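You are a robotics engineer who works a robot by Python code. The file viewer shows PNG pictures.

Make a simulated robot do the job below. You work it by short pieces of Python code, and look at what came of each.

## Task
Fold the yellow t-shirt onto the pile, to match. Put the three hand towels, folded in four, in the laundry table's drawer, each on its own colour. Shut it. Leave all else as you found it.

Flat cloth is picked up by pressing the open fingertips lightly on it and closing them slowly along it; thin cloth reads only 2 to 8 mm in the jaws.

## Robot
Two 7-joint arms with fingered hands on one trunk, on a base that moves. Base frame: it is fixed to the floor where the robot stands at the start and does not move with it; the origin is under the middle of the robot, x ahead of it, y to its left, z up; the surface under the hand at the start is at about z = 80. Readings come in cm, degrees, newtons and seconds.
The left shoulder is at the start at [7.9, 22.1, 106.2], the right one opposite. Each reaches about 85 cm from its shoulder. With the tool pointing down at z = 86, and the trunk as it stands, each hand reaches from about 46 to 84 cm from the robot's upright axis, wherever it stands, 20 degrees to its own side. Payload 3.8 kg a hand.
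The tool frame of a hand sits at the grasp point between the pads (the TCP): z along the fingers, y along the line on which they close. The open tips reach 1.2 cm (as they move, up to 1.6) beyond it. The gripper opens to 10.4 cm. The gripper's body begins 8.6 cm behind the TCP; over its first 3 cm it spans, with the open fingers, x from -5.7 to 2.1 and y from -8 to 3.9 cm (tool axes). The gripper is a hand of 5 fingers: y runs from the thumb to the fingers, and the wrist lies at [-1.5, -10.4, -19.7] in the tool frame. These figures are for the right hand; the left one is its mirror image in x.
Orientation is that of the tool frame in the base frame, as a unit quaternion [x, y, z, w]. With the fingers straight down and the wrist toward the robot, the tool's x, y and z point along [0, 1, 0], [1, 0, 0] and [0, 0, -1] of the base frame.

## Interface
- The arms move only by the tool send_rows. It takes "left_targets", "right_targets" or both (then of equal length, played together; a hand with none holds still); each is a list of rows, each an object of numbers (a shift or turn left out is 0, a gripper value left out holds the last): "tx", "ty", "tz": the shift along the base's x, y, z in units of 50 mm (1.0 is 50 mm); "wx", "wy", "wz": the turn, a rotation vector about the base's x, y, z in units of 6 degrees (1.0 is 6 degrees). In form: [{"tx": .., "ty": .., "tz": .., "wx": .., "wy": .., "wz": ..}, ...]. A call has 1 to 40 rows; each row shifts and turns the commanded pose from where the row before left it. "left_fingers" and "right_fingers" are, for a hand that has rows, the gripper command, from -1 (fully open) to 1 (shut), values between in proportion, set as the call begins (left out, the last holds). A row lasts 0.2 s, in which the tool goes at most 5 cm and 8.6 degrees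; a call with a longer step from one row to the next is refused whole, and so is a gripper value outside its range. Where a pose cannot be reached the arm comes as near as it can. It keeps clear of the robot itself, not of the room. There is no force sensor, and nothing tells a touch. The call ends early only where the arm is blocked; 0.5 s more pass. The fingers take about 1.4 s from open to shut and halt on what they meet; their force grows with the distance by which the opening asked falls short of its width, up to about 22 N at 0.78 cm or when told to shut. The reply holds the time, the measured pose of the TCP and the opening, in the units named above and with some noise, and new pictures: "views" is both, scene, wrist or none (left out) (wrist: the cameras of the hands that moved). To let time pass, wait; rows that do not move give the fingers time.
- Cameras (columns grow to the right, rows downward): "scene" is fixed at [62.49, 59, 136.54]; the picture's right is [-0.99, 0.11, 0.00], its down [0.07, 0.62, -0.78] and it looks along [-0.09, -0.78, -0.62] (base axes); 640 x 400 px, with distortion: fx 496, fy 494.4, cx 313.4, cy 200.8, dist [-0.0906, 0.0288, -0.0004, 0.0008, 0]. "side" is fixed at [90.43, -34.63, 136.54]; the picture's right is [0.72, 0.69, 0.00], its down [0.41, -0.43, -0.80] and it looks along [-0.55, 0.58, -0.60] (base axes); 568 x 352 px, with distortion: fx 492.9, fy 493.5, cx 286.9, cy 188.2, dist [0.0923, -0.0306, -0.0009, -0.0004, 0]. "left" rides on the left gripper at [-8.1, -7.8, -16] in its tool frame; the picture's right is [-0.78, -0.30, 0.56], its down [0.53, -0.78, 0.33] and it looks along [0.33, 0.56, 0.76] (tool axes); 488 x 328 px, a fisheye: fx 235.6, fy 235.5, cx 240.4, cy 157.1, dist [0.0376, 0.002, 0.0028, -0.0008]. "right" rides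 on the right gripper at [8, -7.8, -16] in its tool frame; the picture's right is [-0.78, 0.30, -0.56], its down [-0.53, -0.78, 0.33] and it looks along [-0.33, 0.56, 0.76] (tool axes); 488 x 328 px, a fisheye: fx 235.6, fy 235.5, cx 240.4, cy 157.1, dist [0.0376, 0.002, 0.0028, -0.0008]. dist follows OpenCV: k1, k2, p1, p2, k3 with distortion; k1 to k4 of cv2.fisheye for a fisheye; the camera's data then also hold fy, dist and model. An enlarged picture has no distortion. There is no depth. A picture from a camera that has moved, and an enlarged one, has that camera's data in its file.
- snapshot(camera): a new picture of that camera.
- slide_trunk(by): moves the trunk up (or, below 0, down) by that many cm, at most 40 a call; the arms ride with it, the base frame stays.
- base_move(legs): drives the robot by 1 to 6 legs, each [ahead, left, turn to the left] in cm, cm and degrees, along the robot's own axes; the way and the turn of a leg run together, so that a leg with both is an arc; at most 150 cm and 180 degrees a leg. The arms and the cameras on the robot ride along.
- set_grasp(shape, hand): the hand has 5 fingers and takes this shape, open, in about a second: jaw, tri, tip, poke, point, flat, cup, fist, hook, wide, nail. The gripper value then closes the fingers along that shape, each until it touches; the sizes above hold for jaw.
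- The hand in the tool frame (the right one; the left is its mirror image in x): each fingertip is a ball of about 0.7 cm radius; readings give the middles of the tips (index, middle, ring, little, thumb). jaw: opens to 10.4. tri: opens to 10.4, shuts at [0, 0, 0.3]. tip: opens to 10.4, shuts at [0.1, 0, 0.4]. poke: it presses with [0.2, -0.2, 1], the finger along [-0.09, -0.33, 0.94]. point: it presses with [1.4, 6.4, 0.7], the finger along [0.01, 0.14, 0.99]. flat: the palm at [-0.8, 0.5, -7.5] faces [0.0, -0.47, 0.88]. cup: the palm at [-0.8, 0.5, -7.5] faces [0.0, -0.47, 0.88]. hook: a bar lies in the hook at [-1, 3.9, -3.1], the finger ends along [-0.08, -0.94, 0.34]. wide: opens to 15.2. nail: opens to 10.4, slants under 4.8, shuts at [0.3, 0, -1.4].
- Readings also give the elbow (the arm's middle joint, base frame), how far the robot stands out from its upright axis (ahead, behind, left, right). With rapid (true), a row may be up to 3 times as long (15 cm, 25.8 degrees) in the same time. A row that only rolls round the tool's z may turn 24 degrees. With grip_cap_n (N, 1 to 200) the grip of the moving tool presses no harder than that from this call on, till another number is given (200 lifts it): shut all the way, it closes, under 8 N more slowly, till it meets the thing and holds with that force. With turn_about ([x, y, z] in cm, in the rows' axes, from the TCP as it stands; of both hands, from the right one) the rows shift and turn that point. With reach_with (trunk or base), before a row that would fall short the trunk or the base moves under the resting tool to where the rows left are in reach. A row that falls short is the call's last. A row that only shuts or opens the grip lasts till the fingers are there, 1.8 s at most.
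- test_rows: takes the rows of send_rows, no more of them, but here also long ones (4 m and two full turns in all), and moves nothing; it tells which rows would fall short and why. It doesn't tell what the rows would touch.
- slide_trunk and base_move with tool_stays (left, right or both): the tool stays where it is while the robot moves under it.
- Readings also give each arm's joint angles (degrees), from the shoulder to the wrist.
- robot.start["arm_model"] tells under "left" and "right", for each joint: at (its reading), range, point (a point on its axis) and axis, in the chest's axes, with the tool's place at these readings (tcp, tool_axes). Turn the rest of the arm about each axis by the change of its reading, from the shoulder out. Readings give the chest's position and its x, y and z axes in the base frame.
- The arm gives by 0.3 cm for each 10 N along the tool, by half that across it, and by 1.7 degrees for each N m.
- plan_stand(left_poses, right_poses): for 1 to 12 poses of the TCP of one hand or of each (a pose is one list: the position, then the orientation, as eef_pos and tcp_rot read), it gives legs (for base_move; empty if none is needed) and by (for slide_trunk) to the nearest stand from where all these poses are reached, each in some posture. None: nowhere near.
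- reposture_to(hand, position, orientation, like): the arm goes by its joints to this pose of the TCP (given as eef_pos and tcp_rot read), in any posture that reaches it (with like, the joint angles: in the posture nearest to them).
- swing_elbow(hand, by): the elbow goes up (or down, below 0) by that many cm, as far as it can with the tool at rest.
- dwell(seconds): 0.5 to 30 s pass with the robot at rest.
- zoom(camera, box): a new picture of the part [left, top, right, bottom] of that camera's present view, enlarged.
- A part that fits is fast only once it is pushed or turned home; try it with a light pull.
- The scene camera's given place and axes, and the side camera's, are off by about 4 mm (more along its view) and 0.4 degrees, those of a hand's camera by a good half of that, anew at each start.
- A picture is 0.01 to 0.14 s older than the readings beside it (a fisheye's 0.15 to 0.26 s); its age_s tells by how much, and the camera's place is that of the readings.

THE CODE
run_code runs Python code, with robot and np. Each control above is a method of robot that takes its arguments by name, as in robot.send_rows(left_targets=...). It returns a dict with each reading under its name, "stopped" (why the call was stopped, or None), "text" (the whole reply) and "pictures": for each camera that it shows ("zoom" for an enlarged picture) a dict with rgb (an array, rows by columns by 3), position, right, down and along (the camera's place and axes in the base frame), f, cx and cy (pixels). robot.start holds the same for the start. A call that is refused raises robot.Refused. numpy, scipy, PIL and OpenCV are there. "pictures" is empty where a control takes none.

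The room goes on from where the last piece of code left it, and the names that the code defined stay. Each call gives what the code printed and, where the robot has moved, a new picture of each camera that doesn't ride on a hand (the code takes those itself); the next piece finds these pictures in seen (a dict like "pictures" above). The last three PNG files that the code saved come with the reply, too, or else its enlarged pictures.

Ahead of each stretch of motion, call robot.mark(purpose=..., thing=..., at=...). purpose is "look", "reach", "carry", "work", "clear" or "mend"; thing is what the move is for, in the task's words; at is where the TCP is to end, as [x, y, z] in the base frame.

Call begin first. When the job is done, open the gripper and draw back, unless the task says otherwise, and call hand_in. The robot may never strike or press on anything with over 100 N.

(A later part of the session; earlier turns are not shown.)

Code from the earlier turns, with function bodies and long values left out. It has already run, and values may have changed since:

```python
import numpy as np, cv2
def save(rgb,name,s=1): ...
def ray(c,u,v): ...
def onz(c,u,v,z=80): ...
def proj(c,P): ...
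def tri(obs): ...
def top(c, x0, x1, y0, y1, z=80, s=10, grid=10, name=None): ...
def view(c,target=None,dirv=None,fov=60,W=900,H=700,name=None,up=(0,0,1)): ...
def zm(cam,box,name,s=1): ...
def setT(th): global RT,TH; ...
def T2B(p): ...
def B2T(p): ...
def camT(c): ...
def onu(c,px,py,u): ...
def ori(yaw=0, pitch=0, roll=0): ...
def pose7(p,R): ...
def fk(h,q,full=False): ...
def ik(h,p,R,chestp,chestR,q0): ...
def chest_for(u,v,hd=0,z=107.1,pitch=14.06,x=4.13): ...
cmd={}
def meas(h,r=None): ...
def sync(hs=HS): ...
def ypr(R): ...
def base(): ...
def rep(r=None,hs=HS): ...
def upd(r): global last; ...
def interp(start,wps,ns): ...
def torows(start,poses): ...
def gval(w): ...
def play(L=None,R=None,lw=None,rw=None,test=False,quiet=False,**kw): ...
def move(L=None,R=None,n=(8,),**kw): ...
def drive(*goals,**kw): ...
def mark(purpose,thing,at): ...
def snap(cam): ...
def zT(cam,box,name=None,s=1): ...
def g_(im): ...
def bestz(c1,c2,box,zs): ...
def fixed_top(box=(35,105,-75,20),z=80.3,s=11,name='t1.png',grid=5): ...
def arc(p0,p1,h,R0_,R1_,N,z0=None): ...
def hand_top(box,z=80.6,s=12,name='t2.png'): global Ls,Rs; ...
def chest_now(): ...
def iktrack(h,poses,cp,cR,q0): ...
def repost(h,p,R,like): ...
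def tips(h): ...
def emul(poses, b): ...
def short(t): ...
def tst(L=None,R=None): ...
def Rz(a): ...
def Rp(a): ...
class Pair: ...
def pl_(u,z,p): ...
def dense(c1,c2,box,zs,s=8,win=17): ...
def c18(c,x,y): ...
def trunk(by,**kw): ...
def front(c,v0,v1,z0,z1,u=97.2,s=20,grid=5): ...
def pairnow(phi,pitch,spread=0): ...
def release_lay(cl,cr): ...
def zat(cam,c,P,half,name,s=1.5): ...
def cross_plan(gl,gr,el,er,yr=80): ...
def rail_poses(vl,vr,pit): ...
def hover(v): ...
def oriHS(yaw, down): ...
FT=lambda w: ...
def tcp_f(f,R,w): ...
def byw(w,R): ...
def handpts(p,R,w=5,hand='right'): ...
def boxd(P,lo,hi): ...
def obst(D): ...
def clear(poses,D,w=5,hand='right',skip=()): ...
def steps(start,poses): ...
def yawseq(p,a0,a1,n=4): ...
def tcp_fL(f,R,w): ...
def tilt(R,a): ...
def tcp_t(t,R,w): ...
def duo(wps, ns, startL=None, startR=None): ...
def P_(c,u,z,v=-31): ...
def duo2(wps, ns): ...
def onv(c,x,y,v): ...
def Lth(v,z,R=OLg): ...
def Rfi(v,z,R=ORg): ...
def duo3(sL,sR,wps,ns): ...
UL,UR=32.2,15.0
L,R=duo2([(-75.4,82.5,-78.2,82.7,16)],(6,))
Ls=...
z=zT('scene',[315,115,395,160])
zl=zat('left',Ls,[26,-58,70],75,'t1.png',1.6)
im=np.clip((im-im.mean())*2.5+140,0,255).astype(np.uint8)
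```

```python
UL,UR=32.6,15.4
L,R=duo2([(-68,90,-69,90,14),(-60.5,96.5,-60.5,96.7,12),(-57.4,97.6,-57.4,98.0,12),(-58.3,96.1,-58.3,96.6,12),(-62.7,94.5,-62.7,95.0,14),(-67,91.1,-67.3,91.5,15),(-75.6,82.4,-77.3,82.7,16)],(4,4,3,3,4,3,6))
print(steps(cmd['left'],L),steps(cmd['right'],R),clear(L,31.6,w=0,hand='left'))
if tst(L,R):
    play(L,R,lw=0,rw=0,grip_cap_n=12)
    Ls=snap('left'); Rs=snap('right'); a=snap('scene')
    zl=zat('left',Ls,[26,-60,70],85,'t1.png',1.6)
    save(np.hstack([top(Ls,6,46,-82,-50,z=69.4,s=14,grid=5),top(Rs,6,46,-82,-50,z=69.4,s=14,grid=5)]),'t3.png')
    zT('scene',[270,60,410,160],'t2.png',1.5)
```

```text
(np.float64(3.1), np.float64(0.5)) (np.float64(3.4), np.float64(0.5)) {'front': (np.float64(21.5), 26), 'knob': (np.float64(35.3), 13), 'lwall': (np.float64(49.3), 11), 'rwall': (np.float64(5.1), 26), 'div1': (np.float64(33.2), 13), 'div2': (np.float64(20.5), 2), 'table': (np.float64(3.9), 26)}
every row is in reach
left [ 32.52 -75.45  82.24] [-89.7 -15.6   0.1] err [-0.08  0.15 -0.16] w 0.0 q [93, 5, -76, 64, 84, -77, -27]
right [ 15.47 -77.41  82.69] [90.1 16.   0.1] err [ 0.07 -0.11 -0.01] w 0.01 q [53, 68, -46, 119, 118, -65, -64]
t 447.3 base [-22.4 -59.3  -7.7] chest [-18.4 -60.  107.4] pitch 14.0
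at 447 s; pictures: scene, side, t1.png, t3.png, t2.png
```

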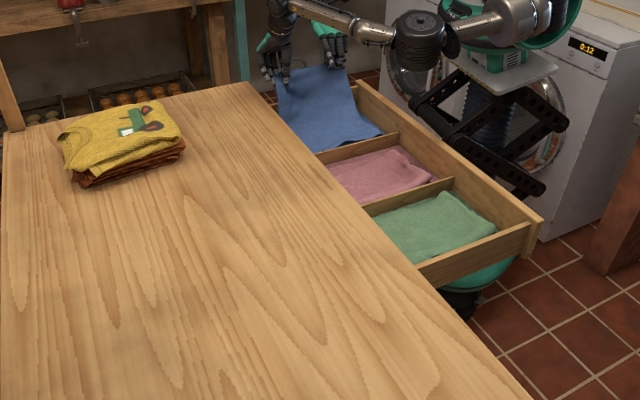

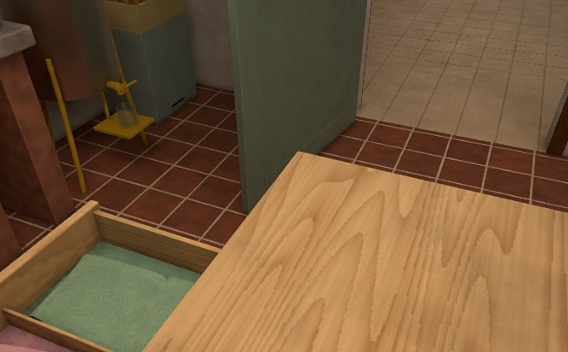

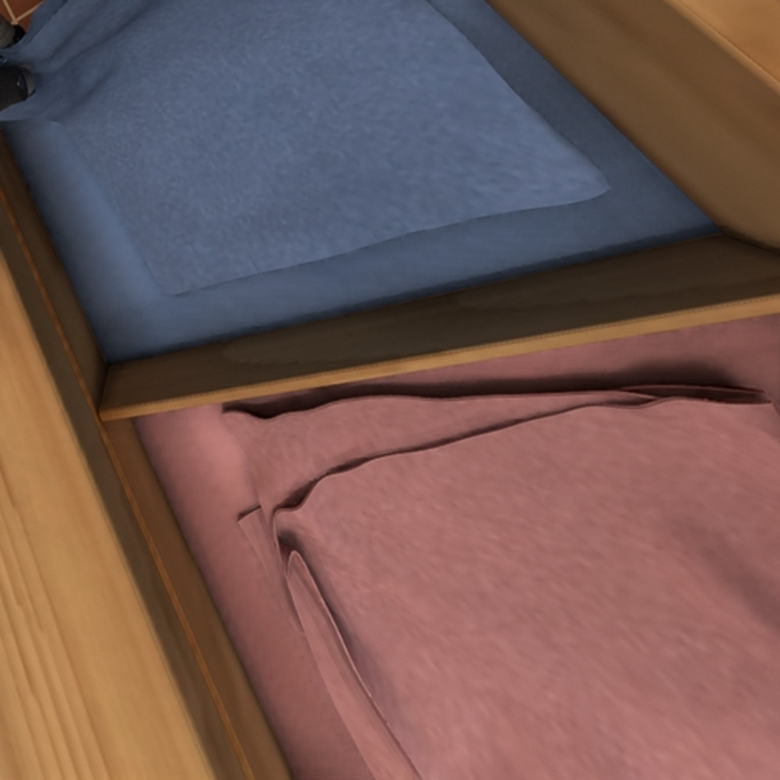

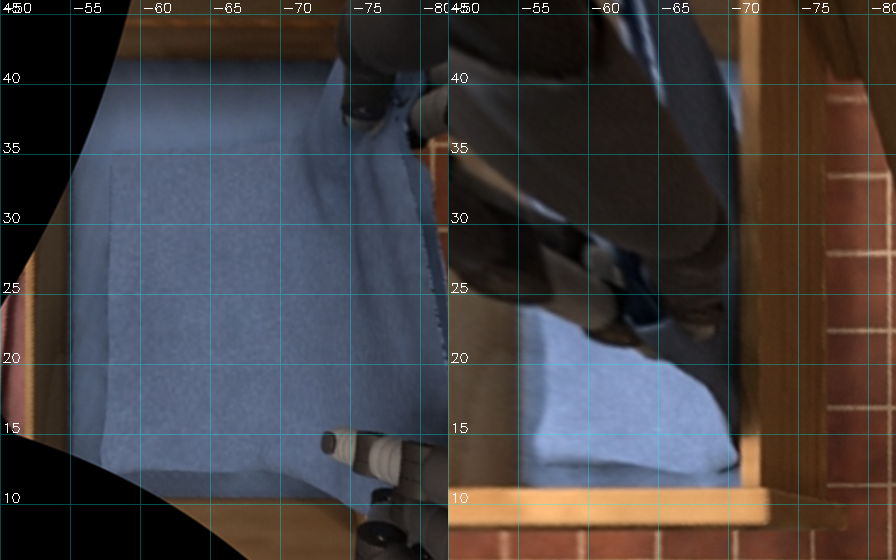

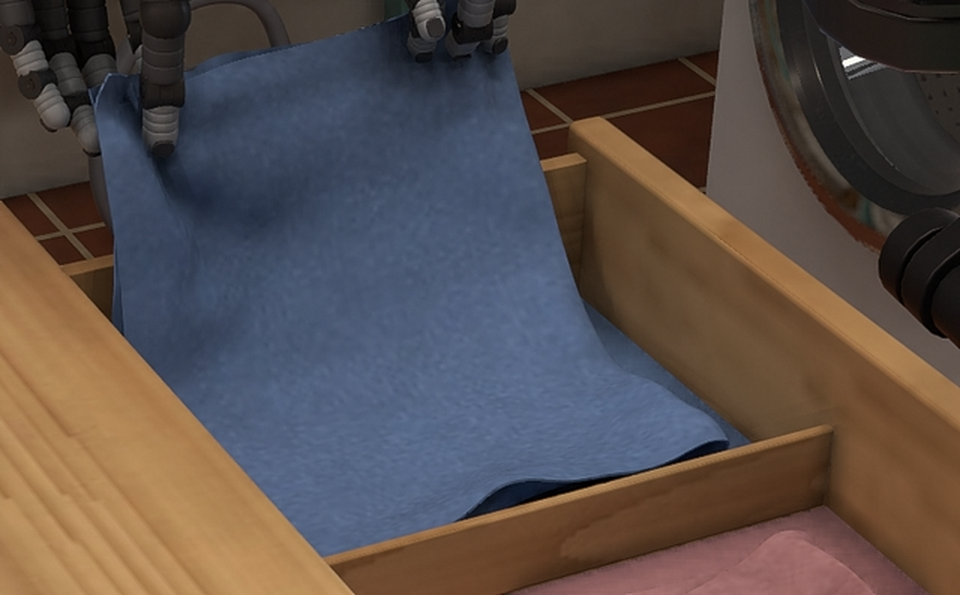

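```python
UL,UR=32.0,14.8
mark('work','blue hand towel',(UR,-60,71.4))
L,R=duo2([(-73.8,80.8,-74.3,81.3,7),(-68.6,80.3,-68.6,80.8,-4),(-63.4,77.1,-63.3,77.5,-13),(-60.3,71.5,-60.0,71.5,-16)],(2,3,3,4))
print(steps(cmd['left'],L),steps(cmd['right'],R),clear(L,31.6,w=0,hand='left'),clear(R,31.6,w=0))
if tst(L,R):
    play(L,R,lw=0,rw=0,grip_cap_n=12)
    Ls=snap('left'); Rs=snap('right'); a=snap('scene')
    save(np.hstack([Ls['rgb'],Rs['rgb']]),'t1.png',1.6)
    save(np.hstack([top(Ls,6,46,-82,-50,z=70,s=14,grid=5),top(Rs,6,46,-82,-50,z=70,s=14,grid=5)]),'t3.png')
```

```text
(np.float64(2.2), np.float64(4.5)) (np.float64(2.3), np.float64(4.5)) {'front': (np.float64(13.5), 11), 'knob': (np.float64(18.0), 11), 'lwall': (np.float64(30.4), 11), 'rwall': (np.float64(3.8), 1), 'div1': (np.float64(14.2), 11), 'div2': (np.float64(1.2), 11), 'table': (np.float64(2.5), 11)} {'front': (np.float64(2.7), 9), 'knob': (np.float64(11.8), 11), 'lwall': (np.float64(43.3), 11), 'rwall': (np.float64(4.2), 1), 'div1': (np.float64(21.8), 11), 'div2': (np.float64(1.4), 11), 'table': (np.float64(19.8), 11)}
every row is in reach
left [ 32.2  -60.06  71.36] [-89.9  16.1   0.1] err [ 0.2   0.24 -0.14] w 0.0 q [59, 42, -59, 87, 104, -54, -62]
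right [ 14.92 -59.92  71.63] [ 90.3 -16.2   0.1] err [0.12 0.08 0.13] w 0.01 q [69, 25, -78, 110, 66, -77, -18]
t 450.2 base [-22.4 -59.3  -7.7] chest [-18.4 -60.  107.3] pitch 14.0
at 450 s; pictures: scene, side, t1.png, t3.png
```

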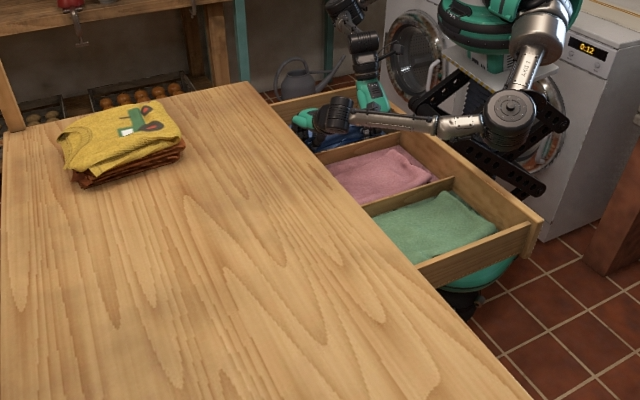

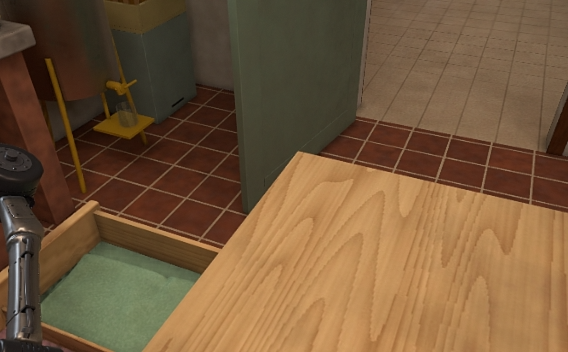

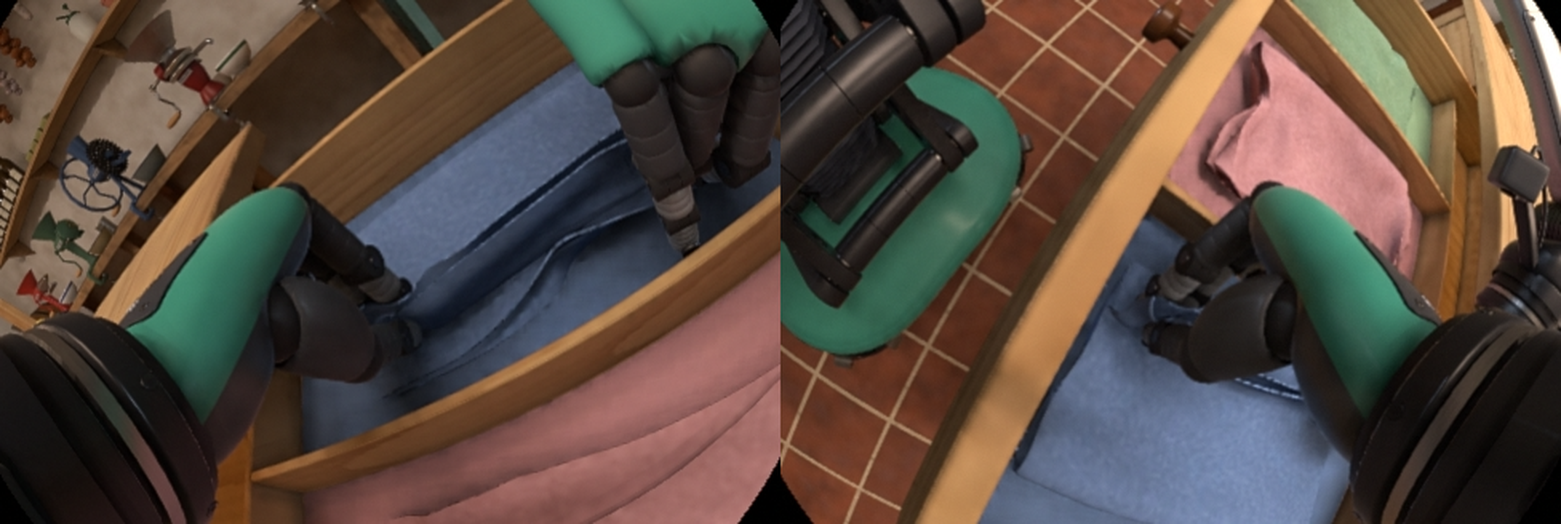

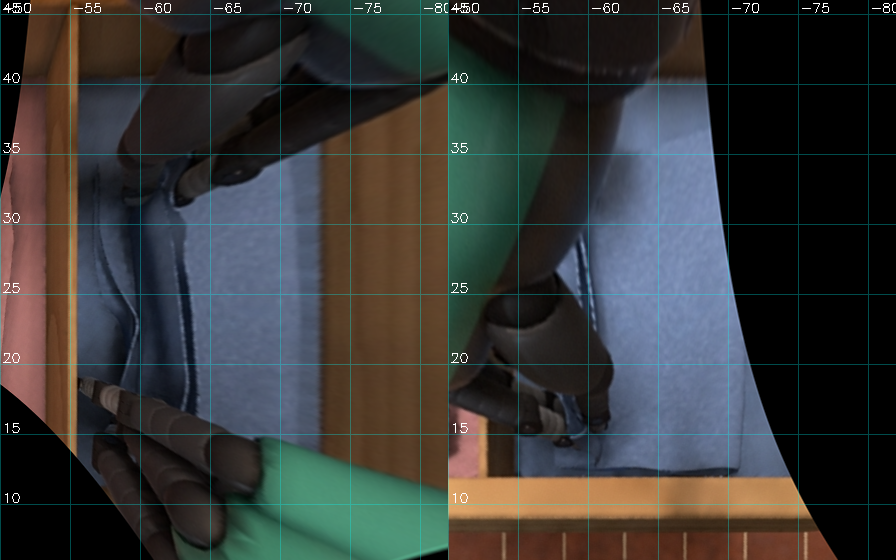

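```python
print(tips('right'),tips('left'))
pl,Rl=cmd['left']; pr,Rr=cmd['right']
L=interp(cmd['left'],[(pl+[0,-0.3,0.1],ori(-90,12)),(pl+[0,0.4,1.6],ori(-90,4)),(pl+[0,2.0,3.5],ori(-90,0)),(pl+[-1,6,13],ori(-70,0))],(2,2,2,5))
R=interp(cmd['right'],[(pr+[0,-0.3,0.2],ori(90,-10)),(pr+[0,0.5,1.8],ori(90,-2)),(pr+[0.3,2.2,3.6],ori(90,4)),(pr+[1.5,0.5,13],ori(70,4))],(2,2,2,5))
print(steps(cmd['left'],L),steps(cmd['right'],R),clear(L,31.6,w=2.4,hand='left'),clear(R,31.6,w=2.4))
mark('clear','blue hand towel',R[-1][0])
if tst(L,R):
    play(L,R,lw=2.4,rw=2.4)
    Ls=snap('left'); Rs=snap('right'); a=snap('scene')
    save(np.hstack([Ls['rgb'],Rs['rgb']]),'t1.png',1.6)
    save(np.hstack([top(Ls,6,46,-80,-28,z=69.7,s=13,grid=5),top(Rs,6,46,-80,-28,z=69.7,s=13,grid=5)]),'t3.png')
    zT('scene',[270,60,530,280],'t2.png',1.5)
```

```text
[[ 14.06 -59.79  71.21]
 [ 15.98 -59.28  71.16]
 [ 17.71 -59.98  71.54]
 [ 19.21 -55.45  71.5 ]
 [ 15.03 -60.72  71.6 ]] [[ 31.31 -60.37  71.04]
 [ 33.16 -60.4   70.89]
 [ 34.96 -60.04  71.34]
 [ 36.39 -59.9   72.52]
 [ 32.23 -59.4   70.7 ]]
(np.float64(2.6), np.float64(4.0)) (np.float64(2.4), np.float64(4.0)) {'front': (np.float64(13.8), 0), 'knob': (np.float64(18.4), 0), 'lwall': (np.float64(31.3), 0), 'rwall': (np.float64(11.3), 2), 'div1': (np.float64(15.1), 0), 'div2': (np.float64(1.1), 0), 'table': (np.float64(2.6), 2)} {'front': (np.float64(2.7), 0), 'knob': (np.float64(11.6), 0), 'lwall': (np.float64(42.2), 5), 'rwall': (np.float64(10.3), 2), 'div1': (np.float64(21.5), 5), 'div2': (np.float64(1.5), 0), 'table': (np.float64(18.9), 8)}
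every row is in reach
left [ 31.05 -54.02  84.36] [-70.    0.2   0.5] err [ 0.05  0.28 -0.14] w 2.5 q [76, 56, -61, 110, 86, -64, -15]
right [ 16.29 -59.47  84.7 ] [69.9  4.5 -0.2] err [-0.01  0.03  0.2 ] w 2.41 q [69, 36, -62, 127, 68, -69, 3]
t 452.7 base [-22.4 -59.3  -7.7] chest [-18.3 -59.8 107.1] pitch 14.0
at 453 s; pictures: scene, side, t1.png, t3.png, t2.png
```

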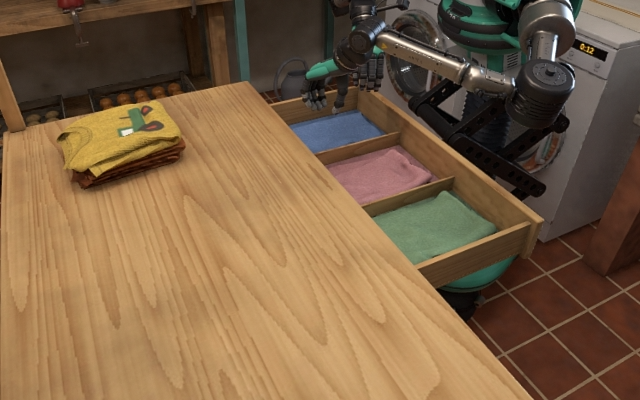

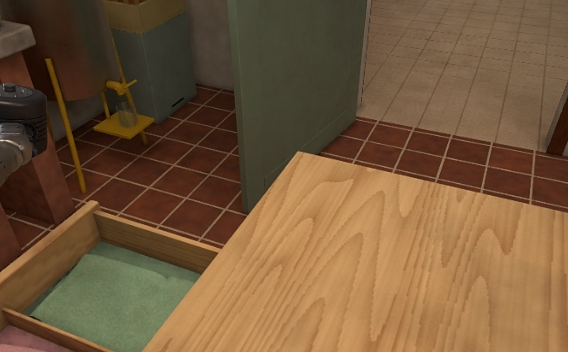

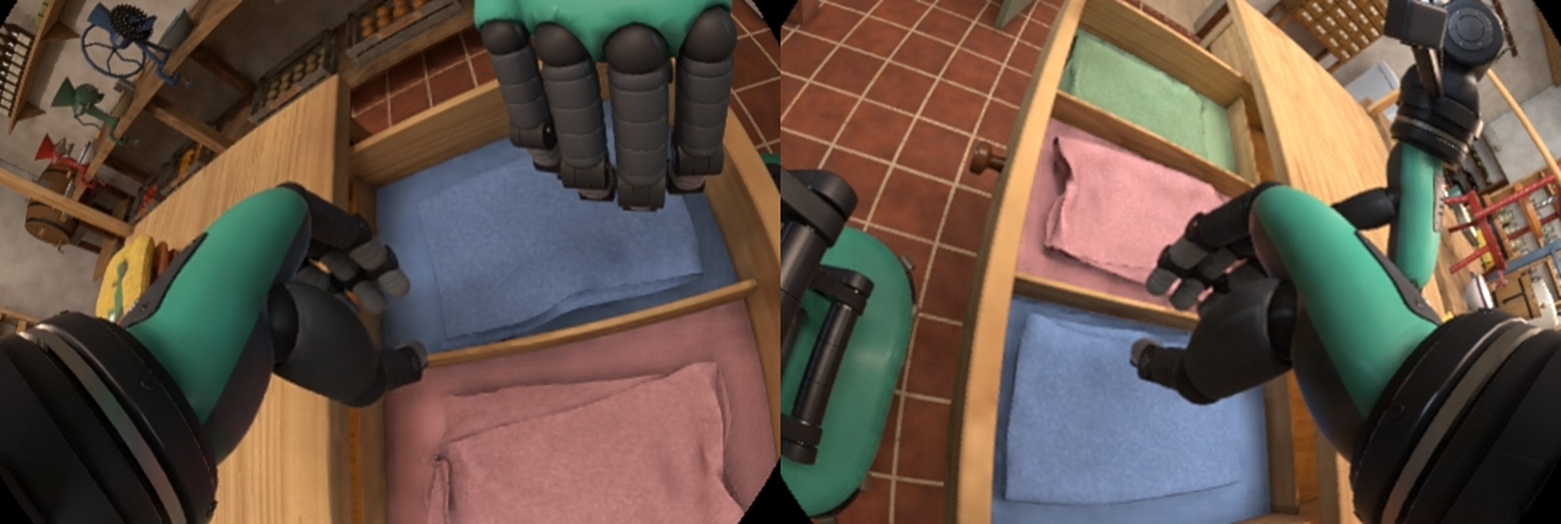

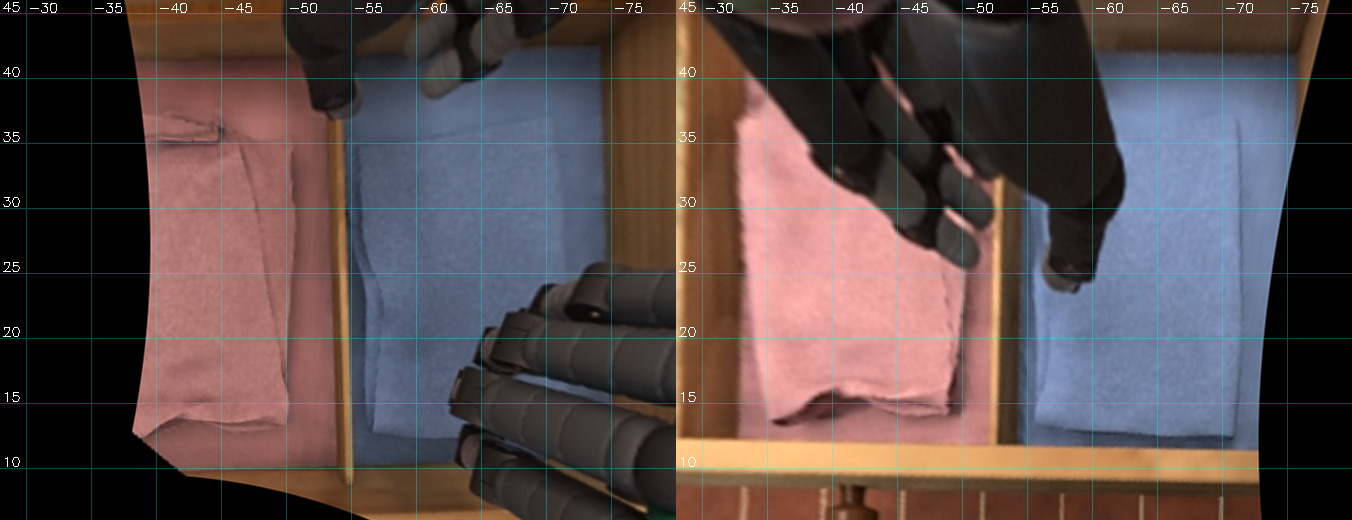

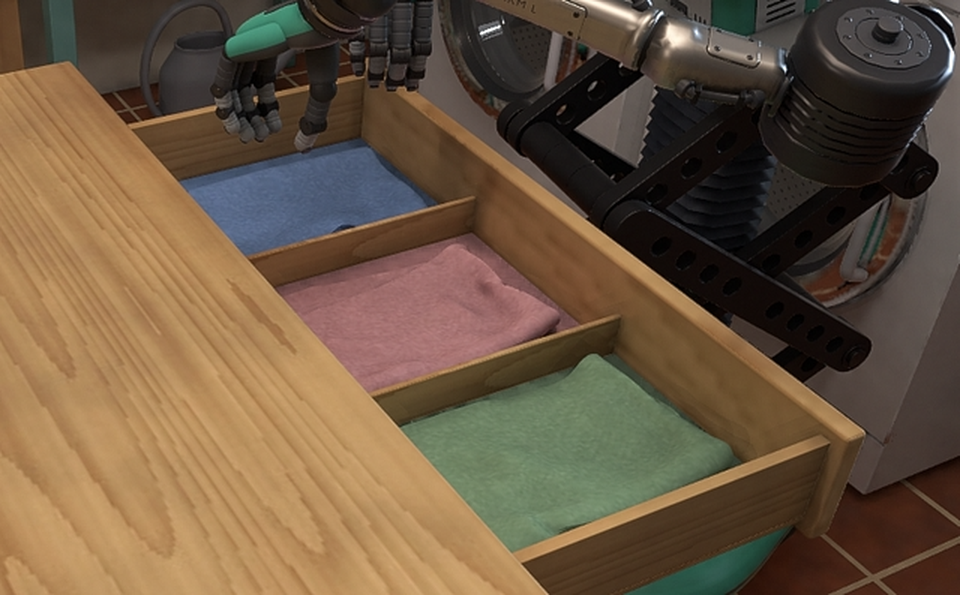

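```python
WRL=np.array([1.5,-10.4,-19.7])
def bywL(w,R): return (np.array(w,float)-R@WRL,R)
OP=ori(-6,68); VPu=-31.0
p0=np.array([4.6,VPu,72.3])
L=interp(cmd['left'],[bywL((14,-29,100),ori(-42,20)),bywL((-1,-20,89),ori(-22,48)),bywL((-18,-21,80.5),ori(-12,68)),(p0+[-0.5,0.5,0.8],OP)],(6,5,5,5))
R=interp(cmd['right'],[(np.array([22,-72,89.]),ori(38,2)),(np.array([27,-84,90.]),ori(5,8))],(9,12))
Lp=interp(L[-1],[(np.array([7.2,VPu,72.3]),OP),(np.array([22,VPu,72.3]),OP),(np.array([36.5,VPu,72.3]),OP),(np.array([38.9,VPu,72.3]),OP)],(3,6,6,5))
print(steps(cmd['left'],L+Lp),steps(cmd['right'],R),clear(L,31.6,w=1,hand='left'),clear(R,31.6))
tst(L+Lp[:19],R+[R[-1]]*19)
```

```text
(np.float64(4.1), np.float64(6.9)) (np.float64(1.9), np.float64(3.6)) {'front': (np.float64(2.8), 20), 'knob': (np.float64(9.9), 20), 'lwall': (np.float64(12.4), 10), 'rwall': (np.float64(22.3), 0), 'div1': (np.float64(3.4), 20), 'div2': (np.float64(11.1), 0), 'table': (np.float64(7.2), 0)} {'front': (np.float64(8.2), 0), 'knob': (np.float64(19.0), 0), 'lwall': (np.float64(45.9), 0), 'rwall': (np.float64(11.9), 6), 'div1': (np.float64(26.3), 0), 'div2': (np.float64(11.8), 0), 'table': (np.float64(13.3), 20)}
every row is in reach
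at 453 s; pictures: scene, side
```

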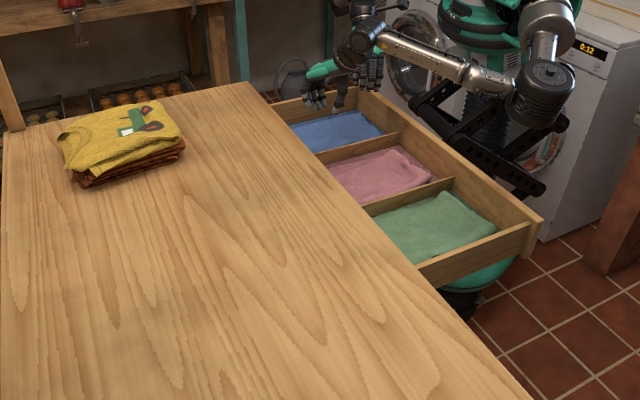

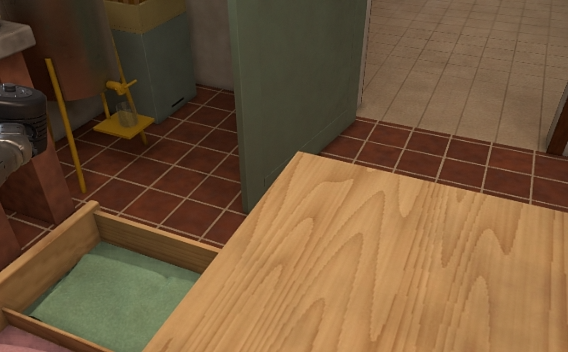

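```python
mark('reach','drawer',(7.2,VPu,72.3))
play(L,R,lw=0,rw=6,grip_cap_n=12)
a=snap('scene'); zT('scene',[270,60,560,300],'t2.png',1.5)
mark('work','drawer',Lp[-1][0])
play(Lp,None,lw=0)
print(tips('left'))
Ls=snap('left'); Rs=snap('right')
save(np.hstack([Ls['rgb'],Rs['rgb']]),'t1.png',1.6)
```

```text
left [  4.   -30.26  73.12] [-6.7 68.   1. ] err [-0.1   0.24  0.02] w 0.01 q [15, 79, -105, 116, 76, 115, -41]
right [ 27.11 -84.    90.16] [ 5.   8.3 -0.2] err [0.11 0.   0.16] w 5.86 q [67, 64, -47, 130, 52, -74, 46]
t 457.9 base [-22.4 -59.3  -7.7] chest [-18.4 -59.9 107.3] pitch 14.0
left [ 38.46 -30.85  72.29] [-6.6 68.   0.5] err [-0.44  0.15 -0.01] w 0.01 q [44, 68, -82, 92, 98, 69, -27]
t 462.2 base [-22.4 -59.3  -7.7] chest [-18.5 -60.  107.2] pitch 13.9
[[ 38.72 -31.58  72.44]
 [ 38.86 -29.93  72.33]
 [ 38.85 -28.07  72.66]
 [ 37.99 -26.54  73.35]
 [ 38.52 -30.77  71.78]]
at 462 s; pictures: scene, side, t2.png, t1.png
```

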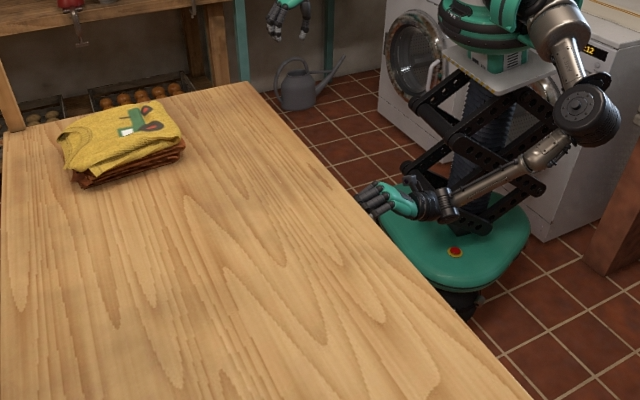

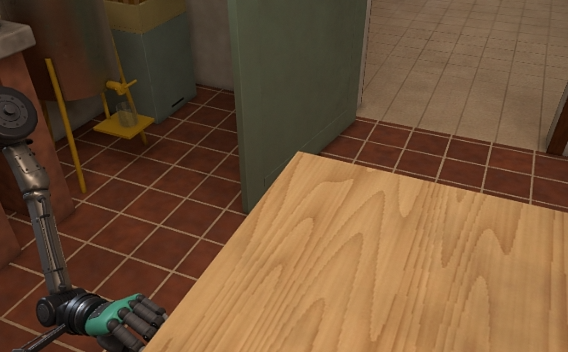

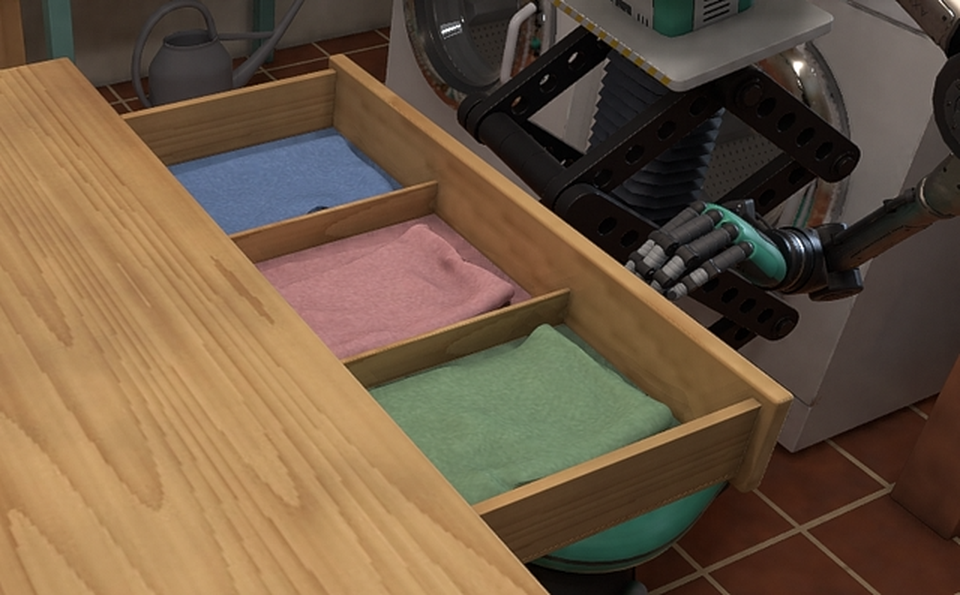

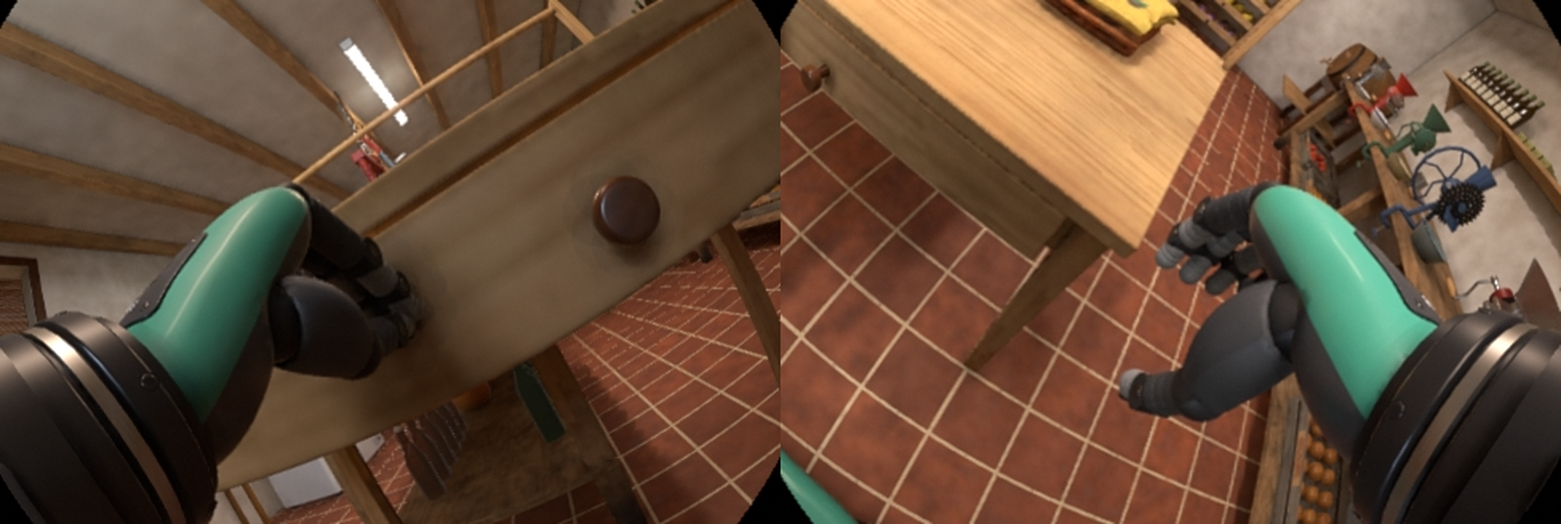

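```python
zr=zat('right',Rs,[39.5,-76,75],45,'t1.png',1.6)
zk=zat('right',Rs,[37.3,-43.1,70.9],22,'t2.png',1.2)
print(tri([(Ls,626/1.6,210/1.6),(Rs,(812-780)/1.6,78/1.6)]))
```

```text
(array([ 37.64262332, -43.34280288,  70.88573723]), [0.08, 0.08])
at 462 s; pictures: t1.png, t2.png
```

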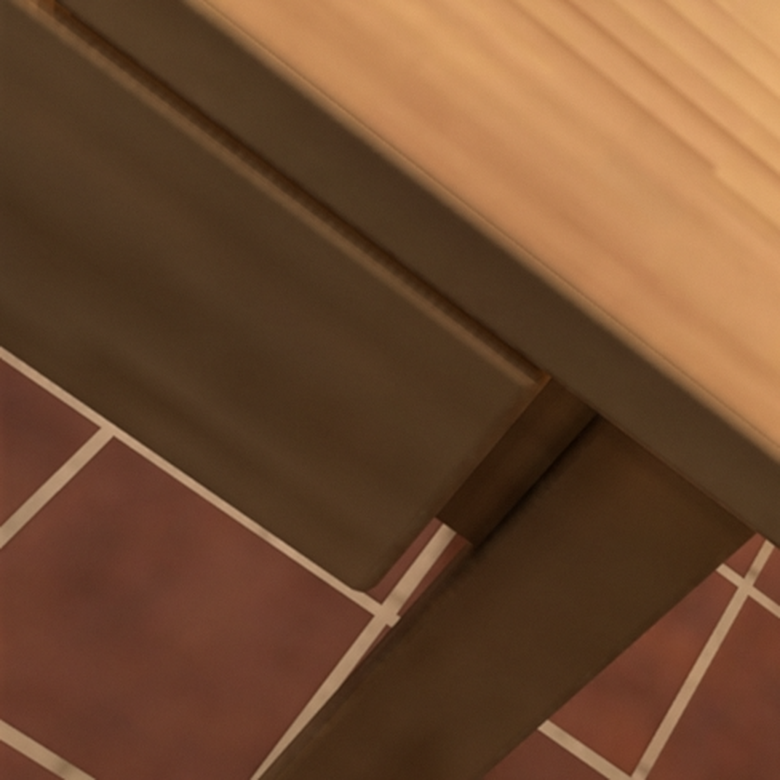

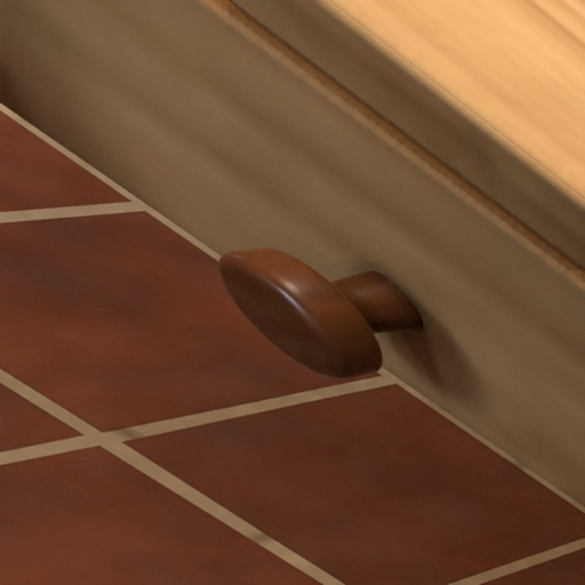

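```python
import inspect
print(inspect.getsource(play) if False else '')
print(cmd['left'])
mark('clear','drawer',(26,-30,76))
L=interp(cmd['left'],[(np.array([33,-31,72.5]),OP),(np.array([26,-30,76.]),ori(-6,62))],(3,4))
print(tst(L))
r=play(L,None,lw=8)
print(r['text'] if isinstance(r,dict) and 'text' in r else r)
```

```text
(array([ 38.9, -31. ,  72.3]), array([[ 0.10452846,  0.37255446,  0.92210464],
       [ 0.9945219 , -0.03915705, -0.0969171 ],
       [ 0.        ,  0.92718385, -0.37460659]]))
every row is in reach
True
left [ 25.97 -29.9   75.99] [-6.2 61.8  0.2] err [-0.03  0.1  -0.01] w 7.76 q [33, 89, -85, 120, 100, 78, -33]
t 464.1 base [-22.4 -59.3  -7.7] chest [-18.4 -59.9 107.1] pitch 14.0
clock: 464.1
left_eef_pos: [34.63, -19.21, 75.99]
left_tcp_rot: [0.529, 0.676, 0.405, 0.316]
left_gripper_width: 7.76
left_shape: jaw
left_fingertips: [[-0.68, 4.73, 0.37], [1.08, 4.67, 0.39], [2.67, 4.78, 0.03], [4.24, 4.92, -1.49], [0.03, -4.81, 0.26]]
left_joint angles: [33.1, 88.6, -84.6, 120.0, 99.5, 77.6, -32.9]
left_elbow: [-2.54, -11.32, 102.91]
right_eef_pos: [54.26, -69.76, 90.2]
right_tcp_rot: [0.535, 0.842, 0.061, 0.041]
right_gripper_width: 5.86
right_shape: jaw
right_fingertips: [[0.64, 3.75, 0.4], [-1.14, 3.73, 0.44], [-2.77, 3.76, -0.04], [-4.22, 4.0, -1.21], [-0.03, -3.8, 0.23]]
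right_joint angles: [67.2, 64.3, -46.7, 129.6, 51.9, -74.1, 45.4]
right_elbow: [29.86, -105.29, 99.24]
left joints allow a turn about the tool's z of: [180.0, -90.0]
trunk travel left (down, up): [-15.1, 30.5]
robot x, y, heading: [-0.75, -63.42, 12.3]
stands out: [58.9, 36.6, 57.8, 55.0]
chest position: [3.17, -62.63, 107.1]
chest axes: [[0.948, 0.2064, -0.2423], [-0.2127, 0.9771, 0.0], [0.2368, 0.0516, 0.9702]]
at 464 s; pictures: scene, side
```

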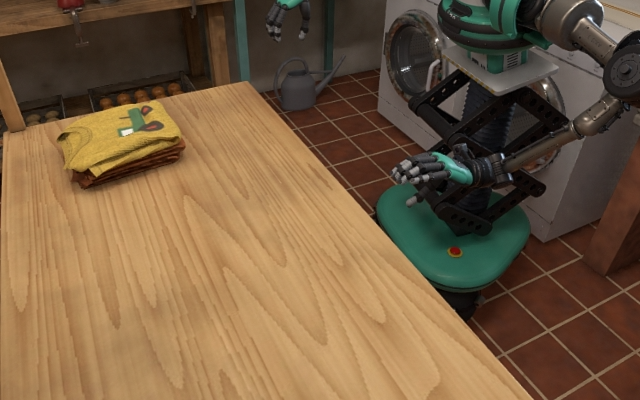

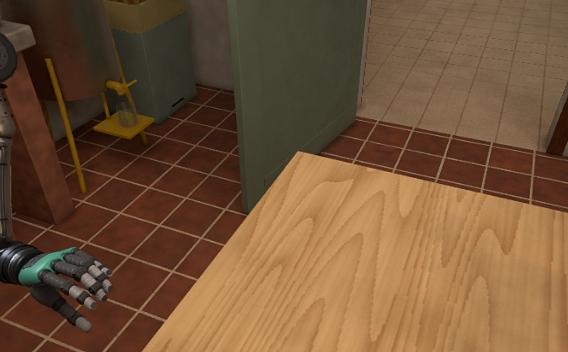

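```python
from PIL import Image
a=robot.snapshot(camera='left')['pictures']['left']['rgb']
b=robot.snapshot(camera='right')['pictures']['right']['rgb']
Image.fromarray(np.asarray(a).astype(np.uint8)).resize((976,656),Image.LANCZOS).save('fin_left.png')
Image.fromarray(np.asarray(b).astype(np.uint8)).resize((976,656),Image.LANCZOS).save('fin_right.png')
z=robot.zoom(camera='scene',box=[30,80,222,200])['pictures']['zoom']['rgb']
Image.fromarray(np.asarray(z).astype(np.uint8)).save('fin_pile.png')
```

```text
at 464 s; pictures: fin_left.png, fin_right.png, fin_pile.png
```

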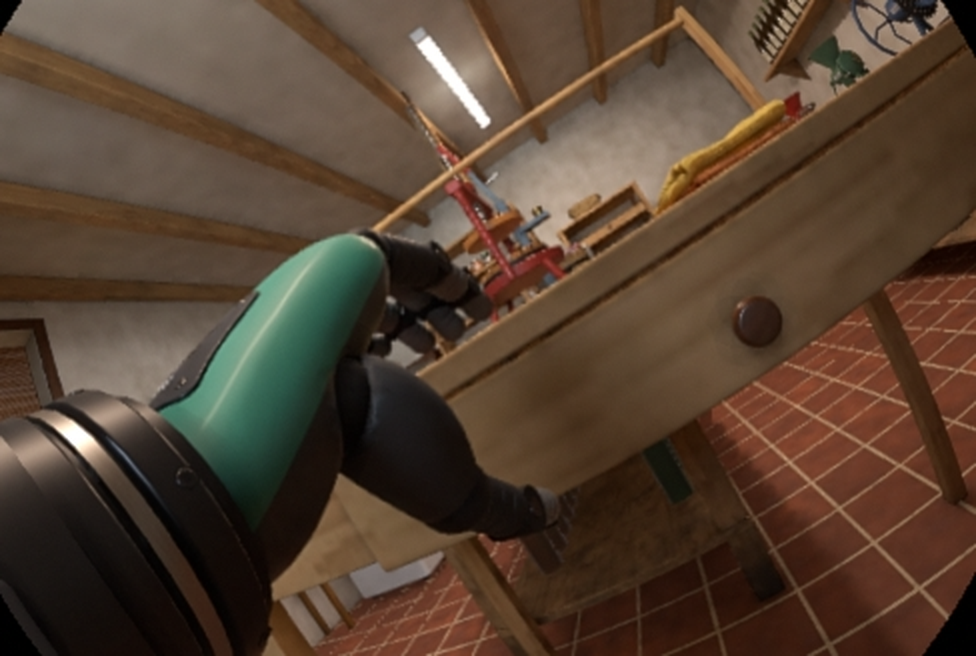

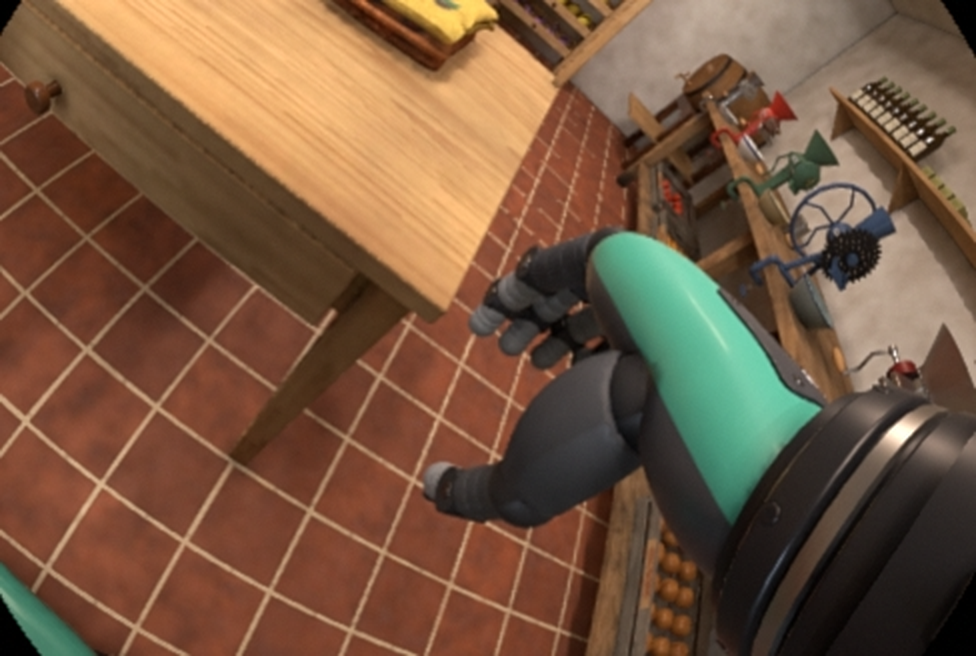

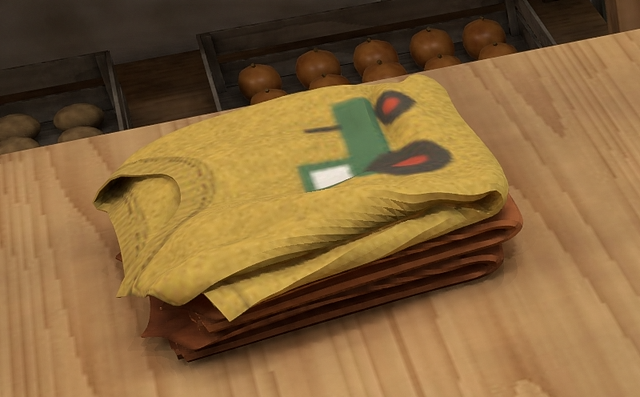

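Request:
hand_in()

```text
Handed in.
```

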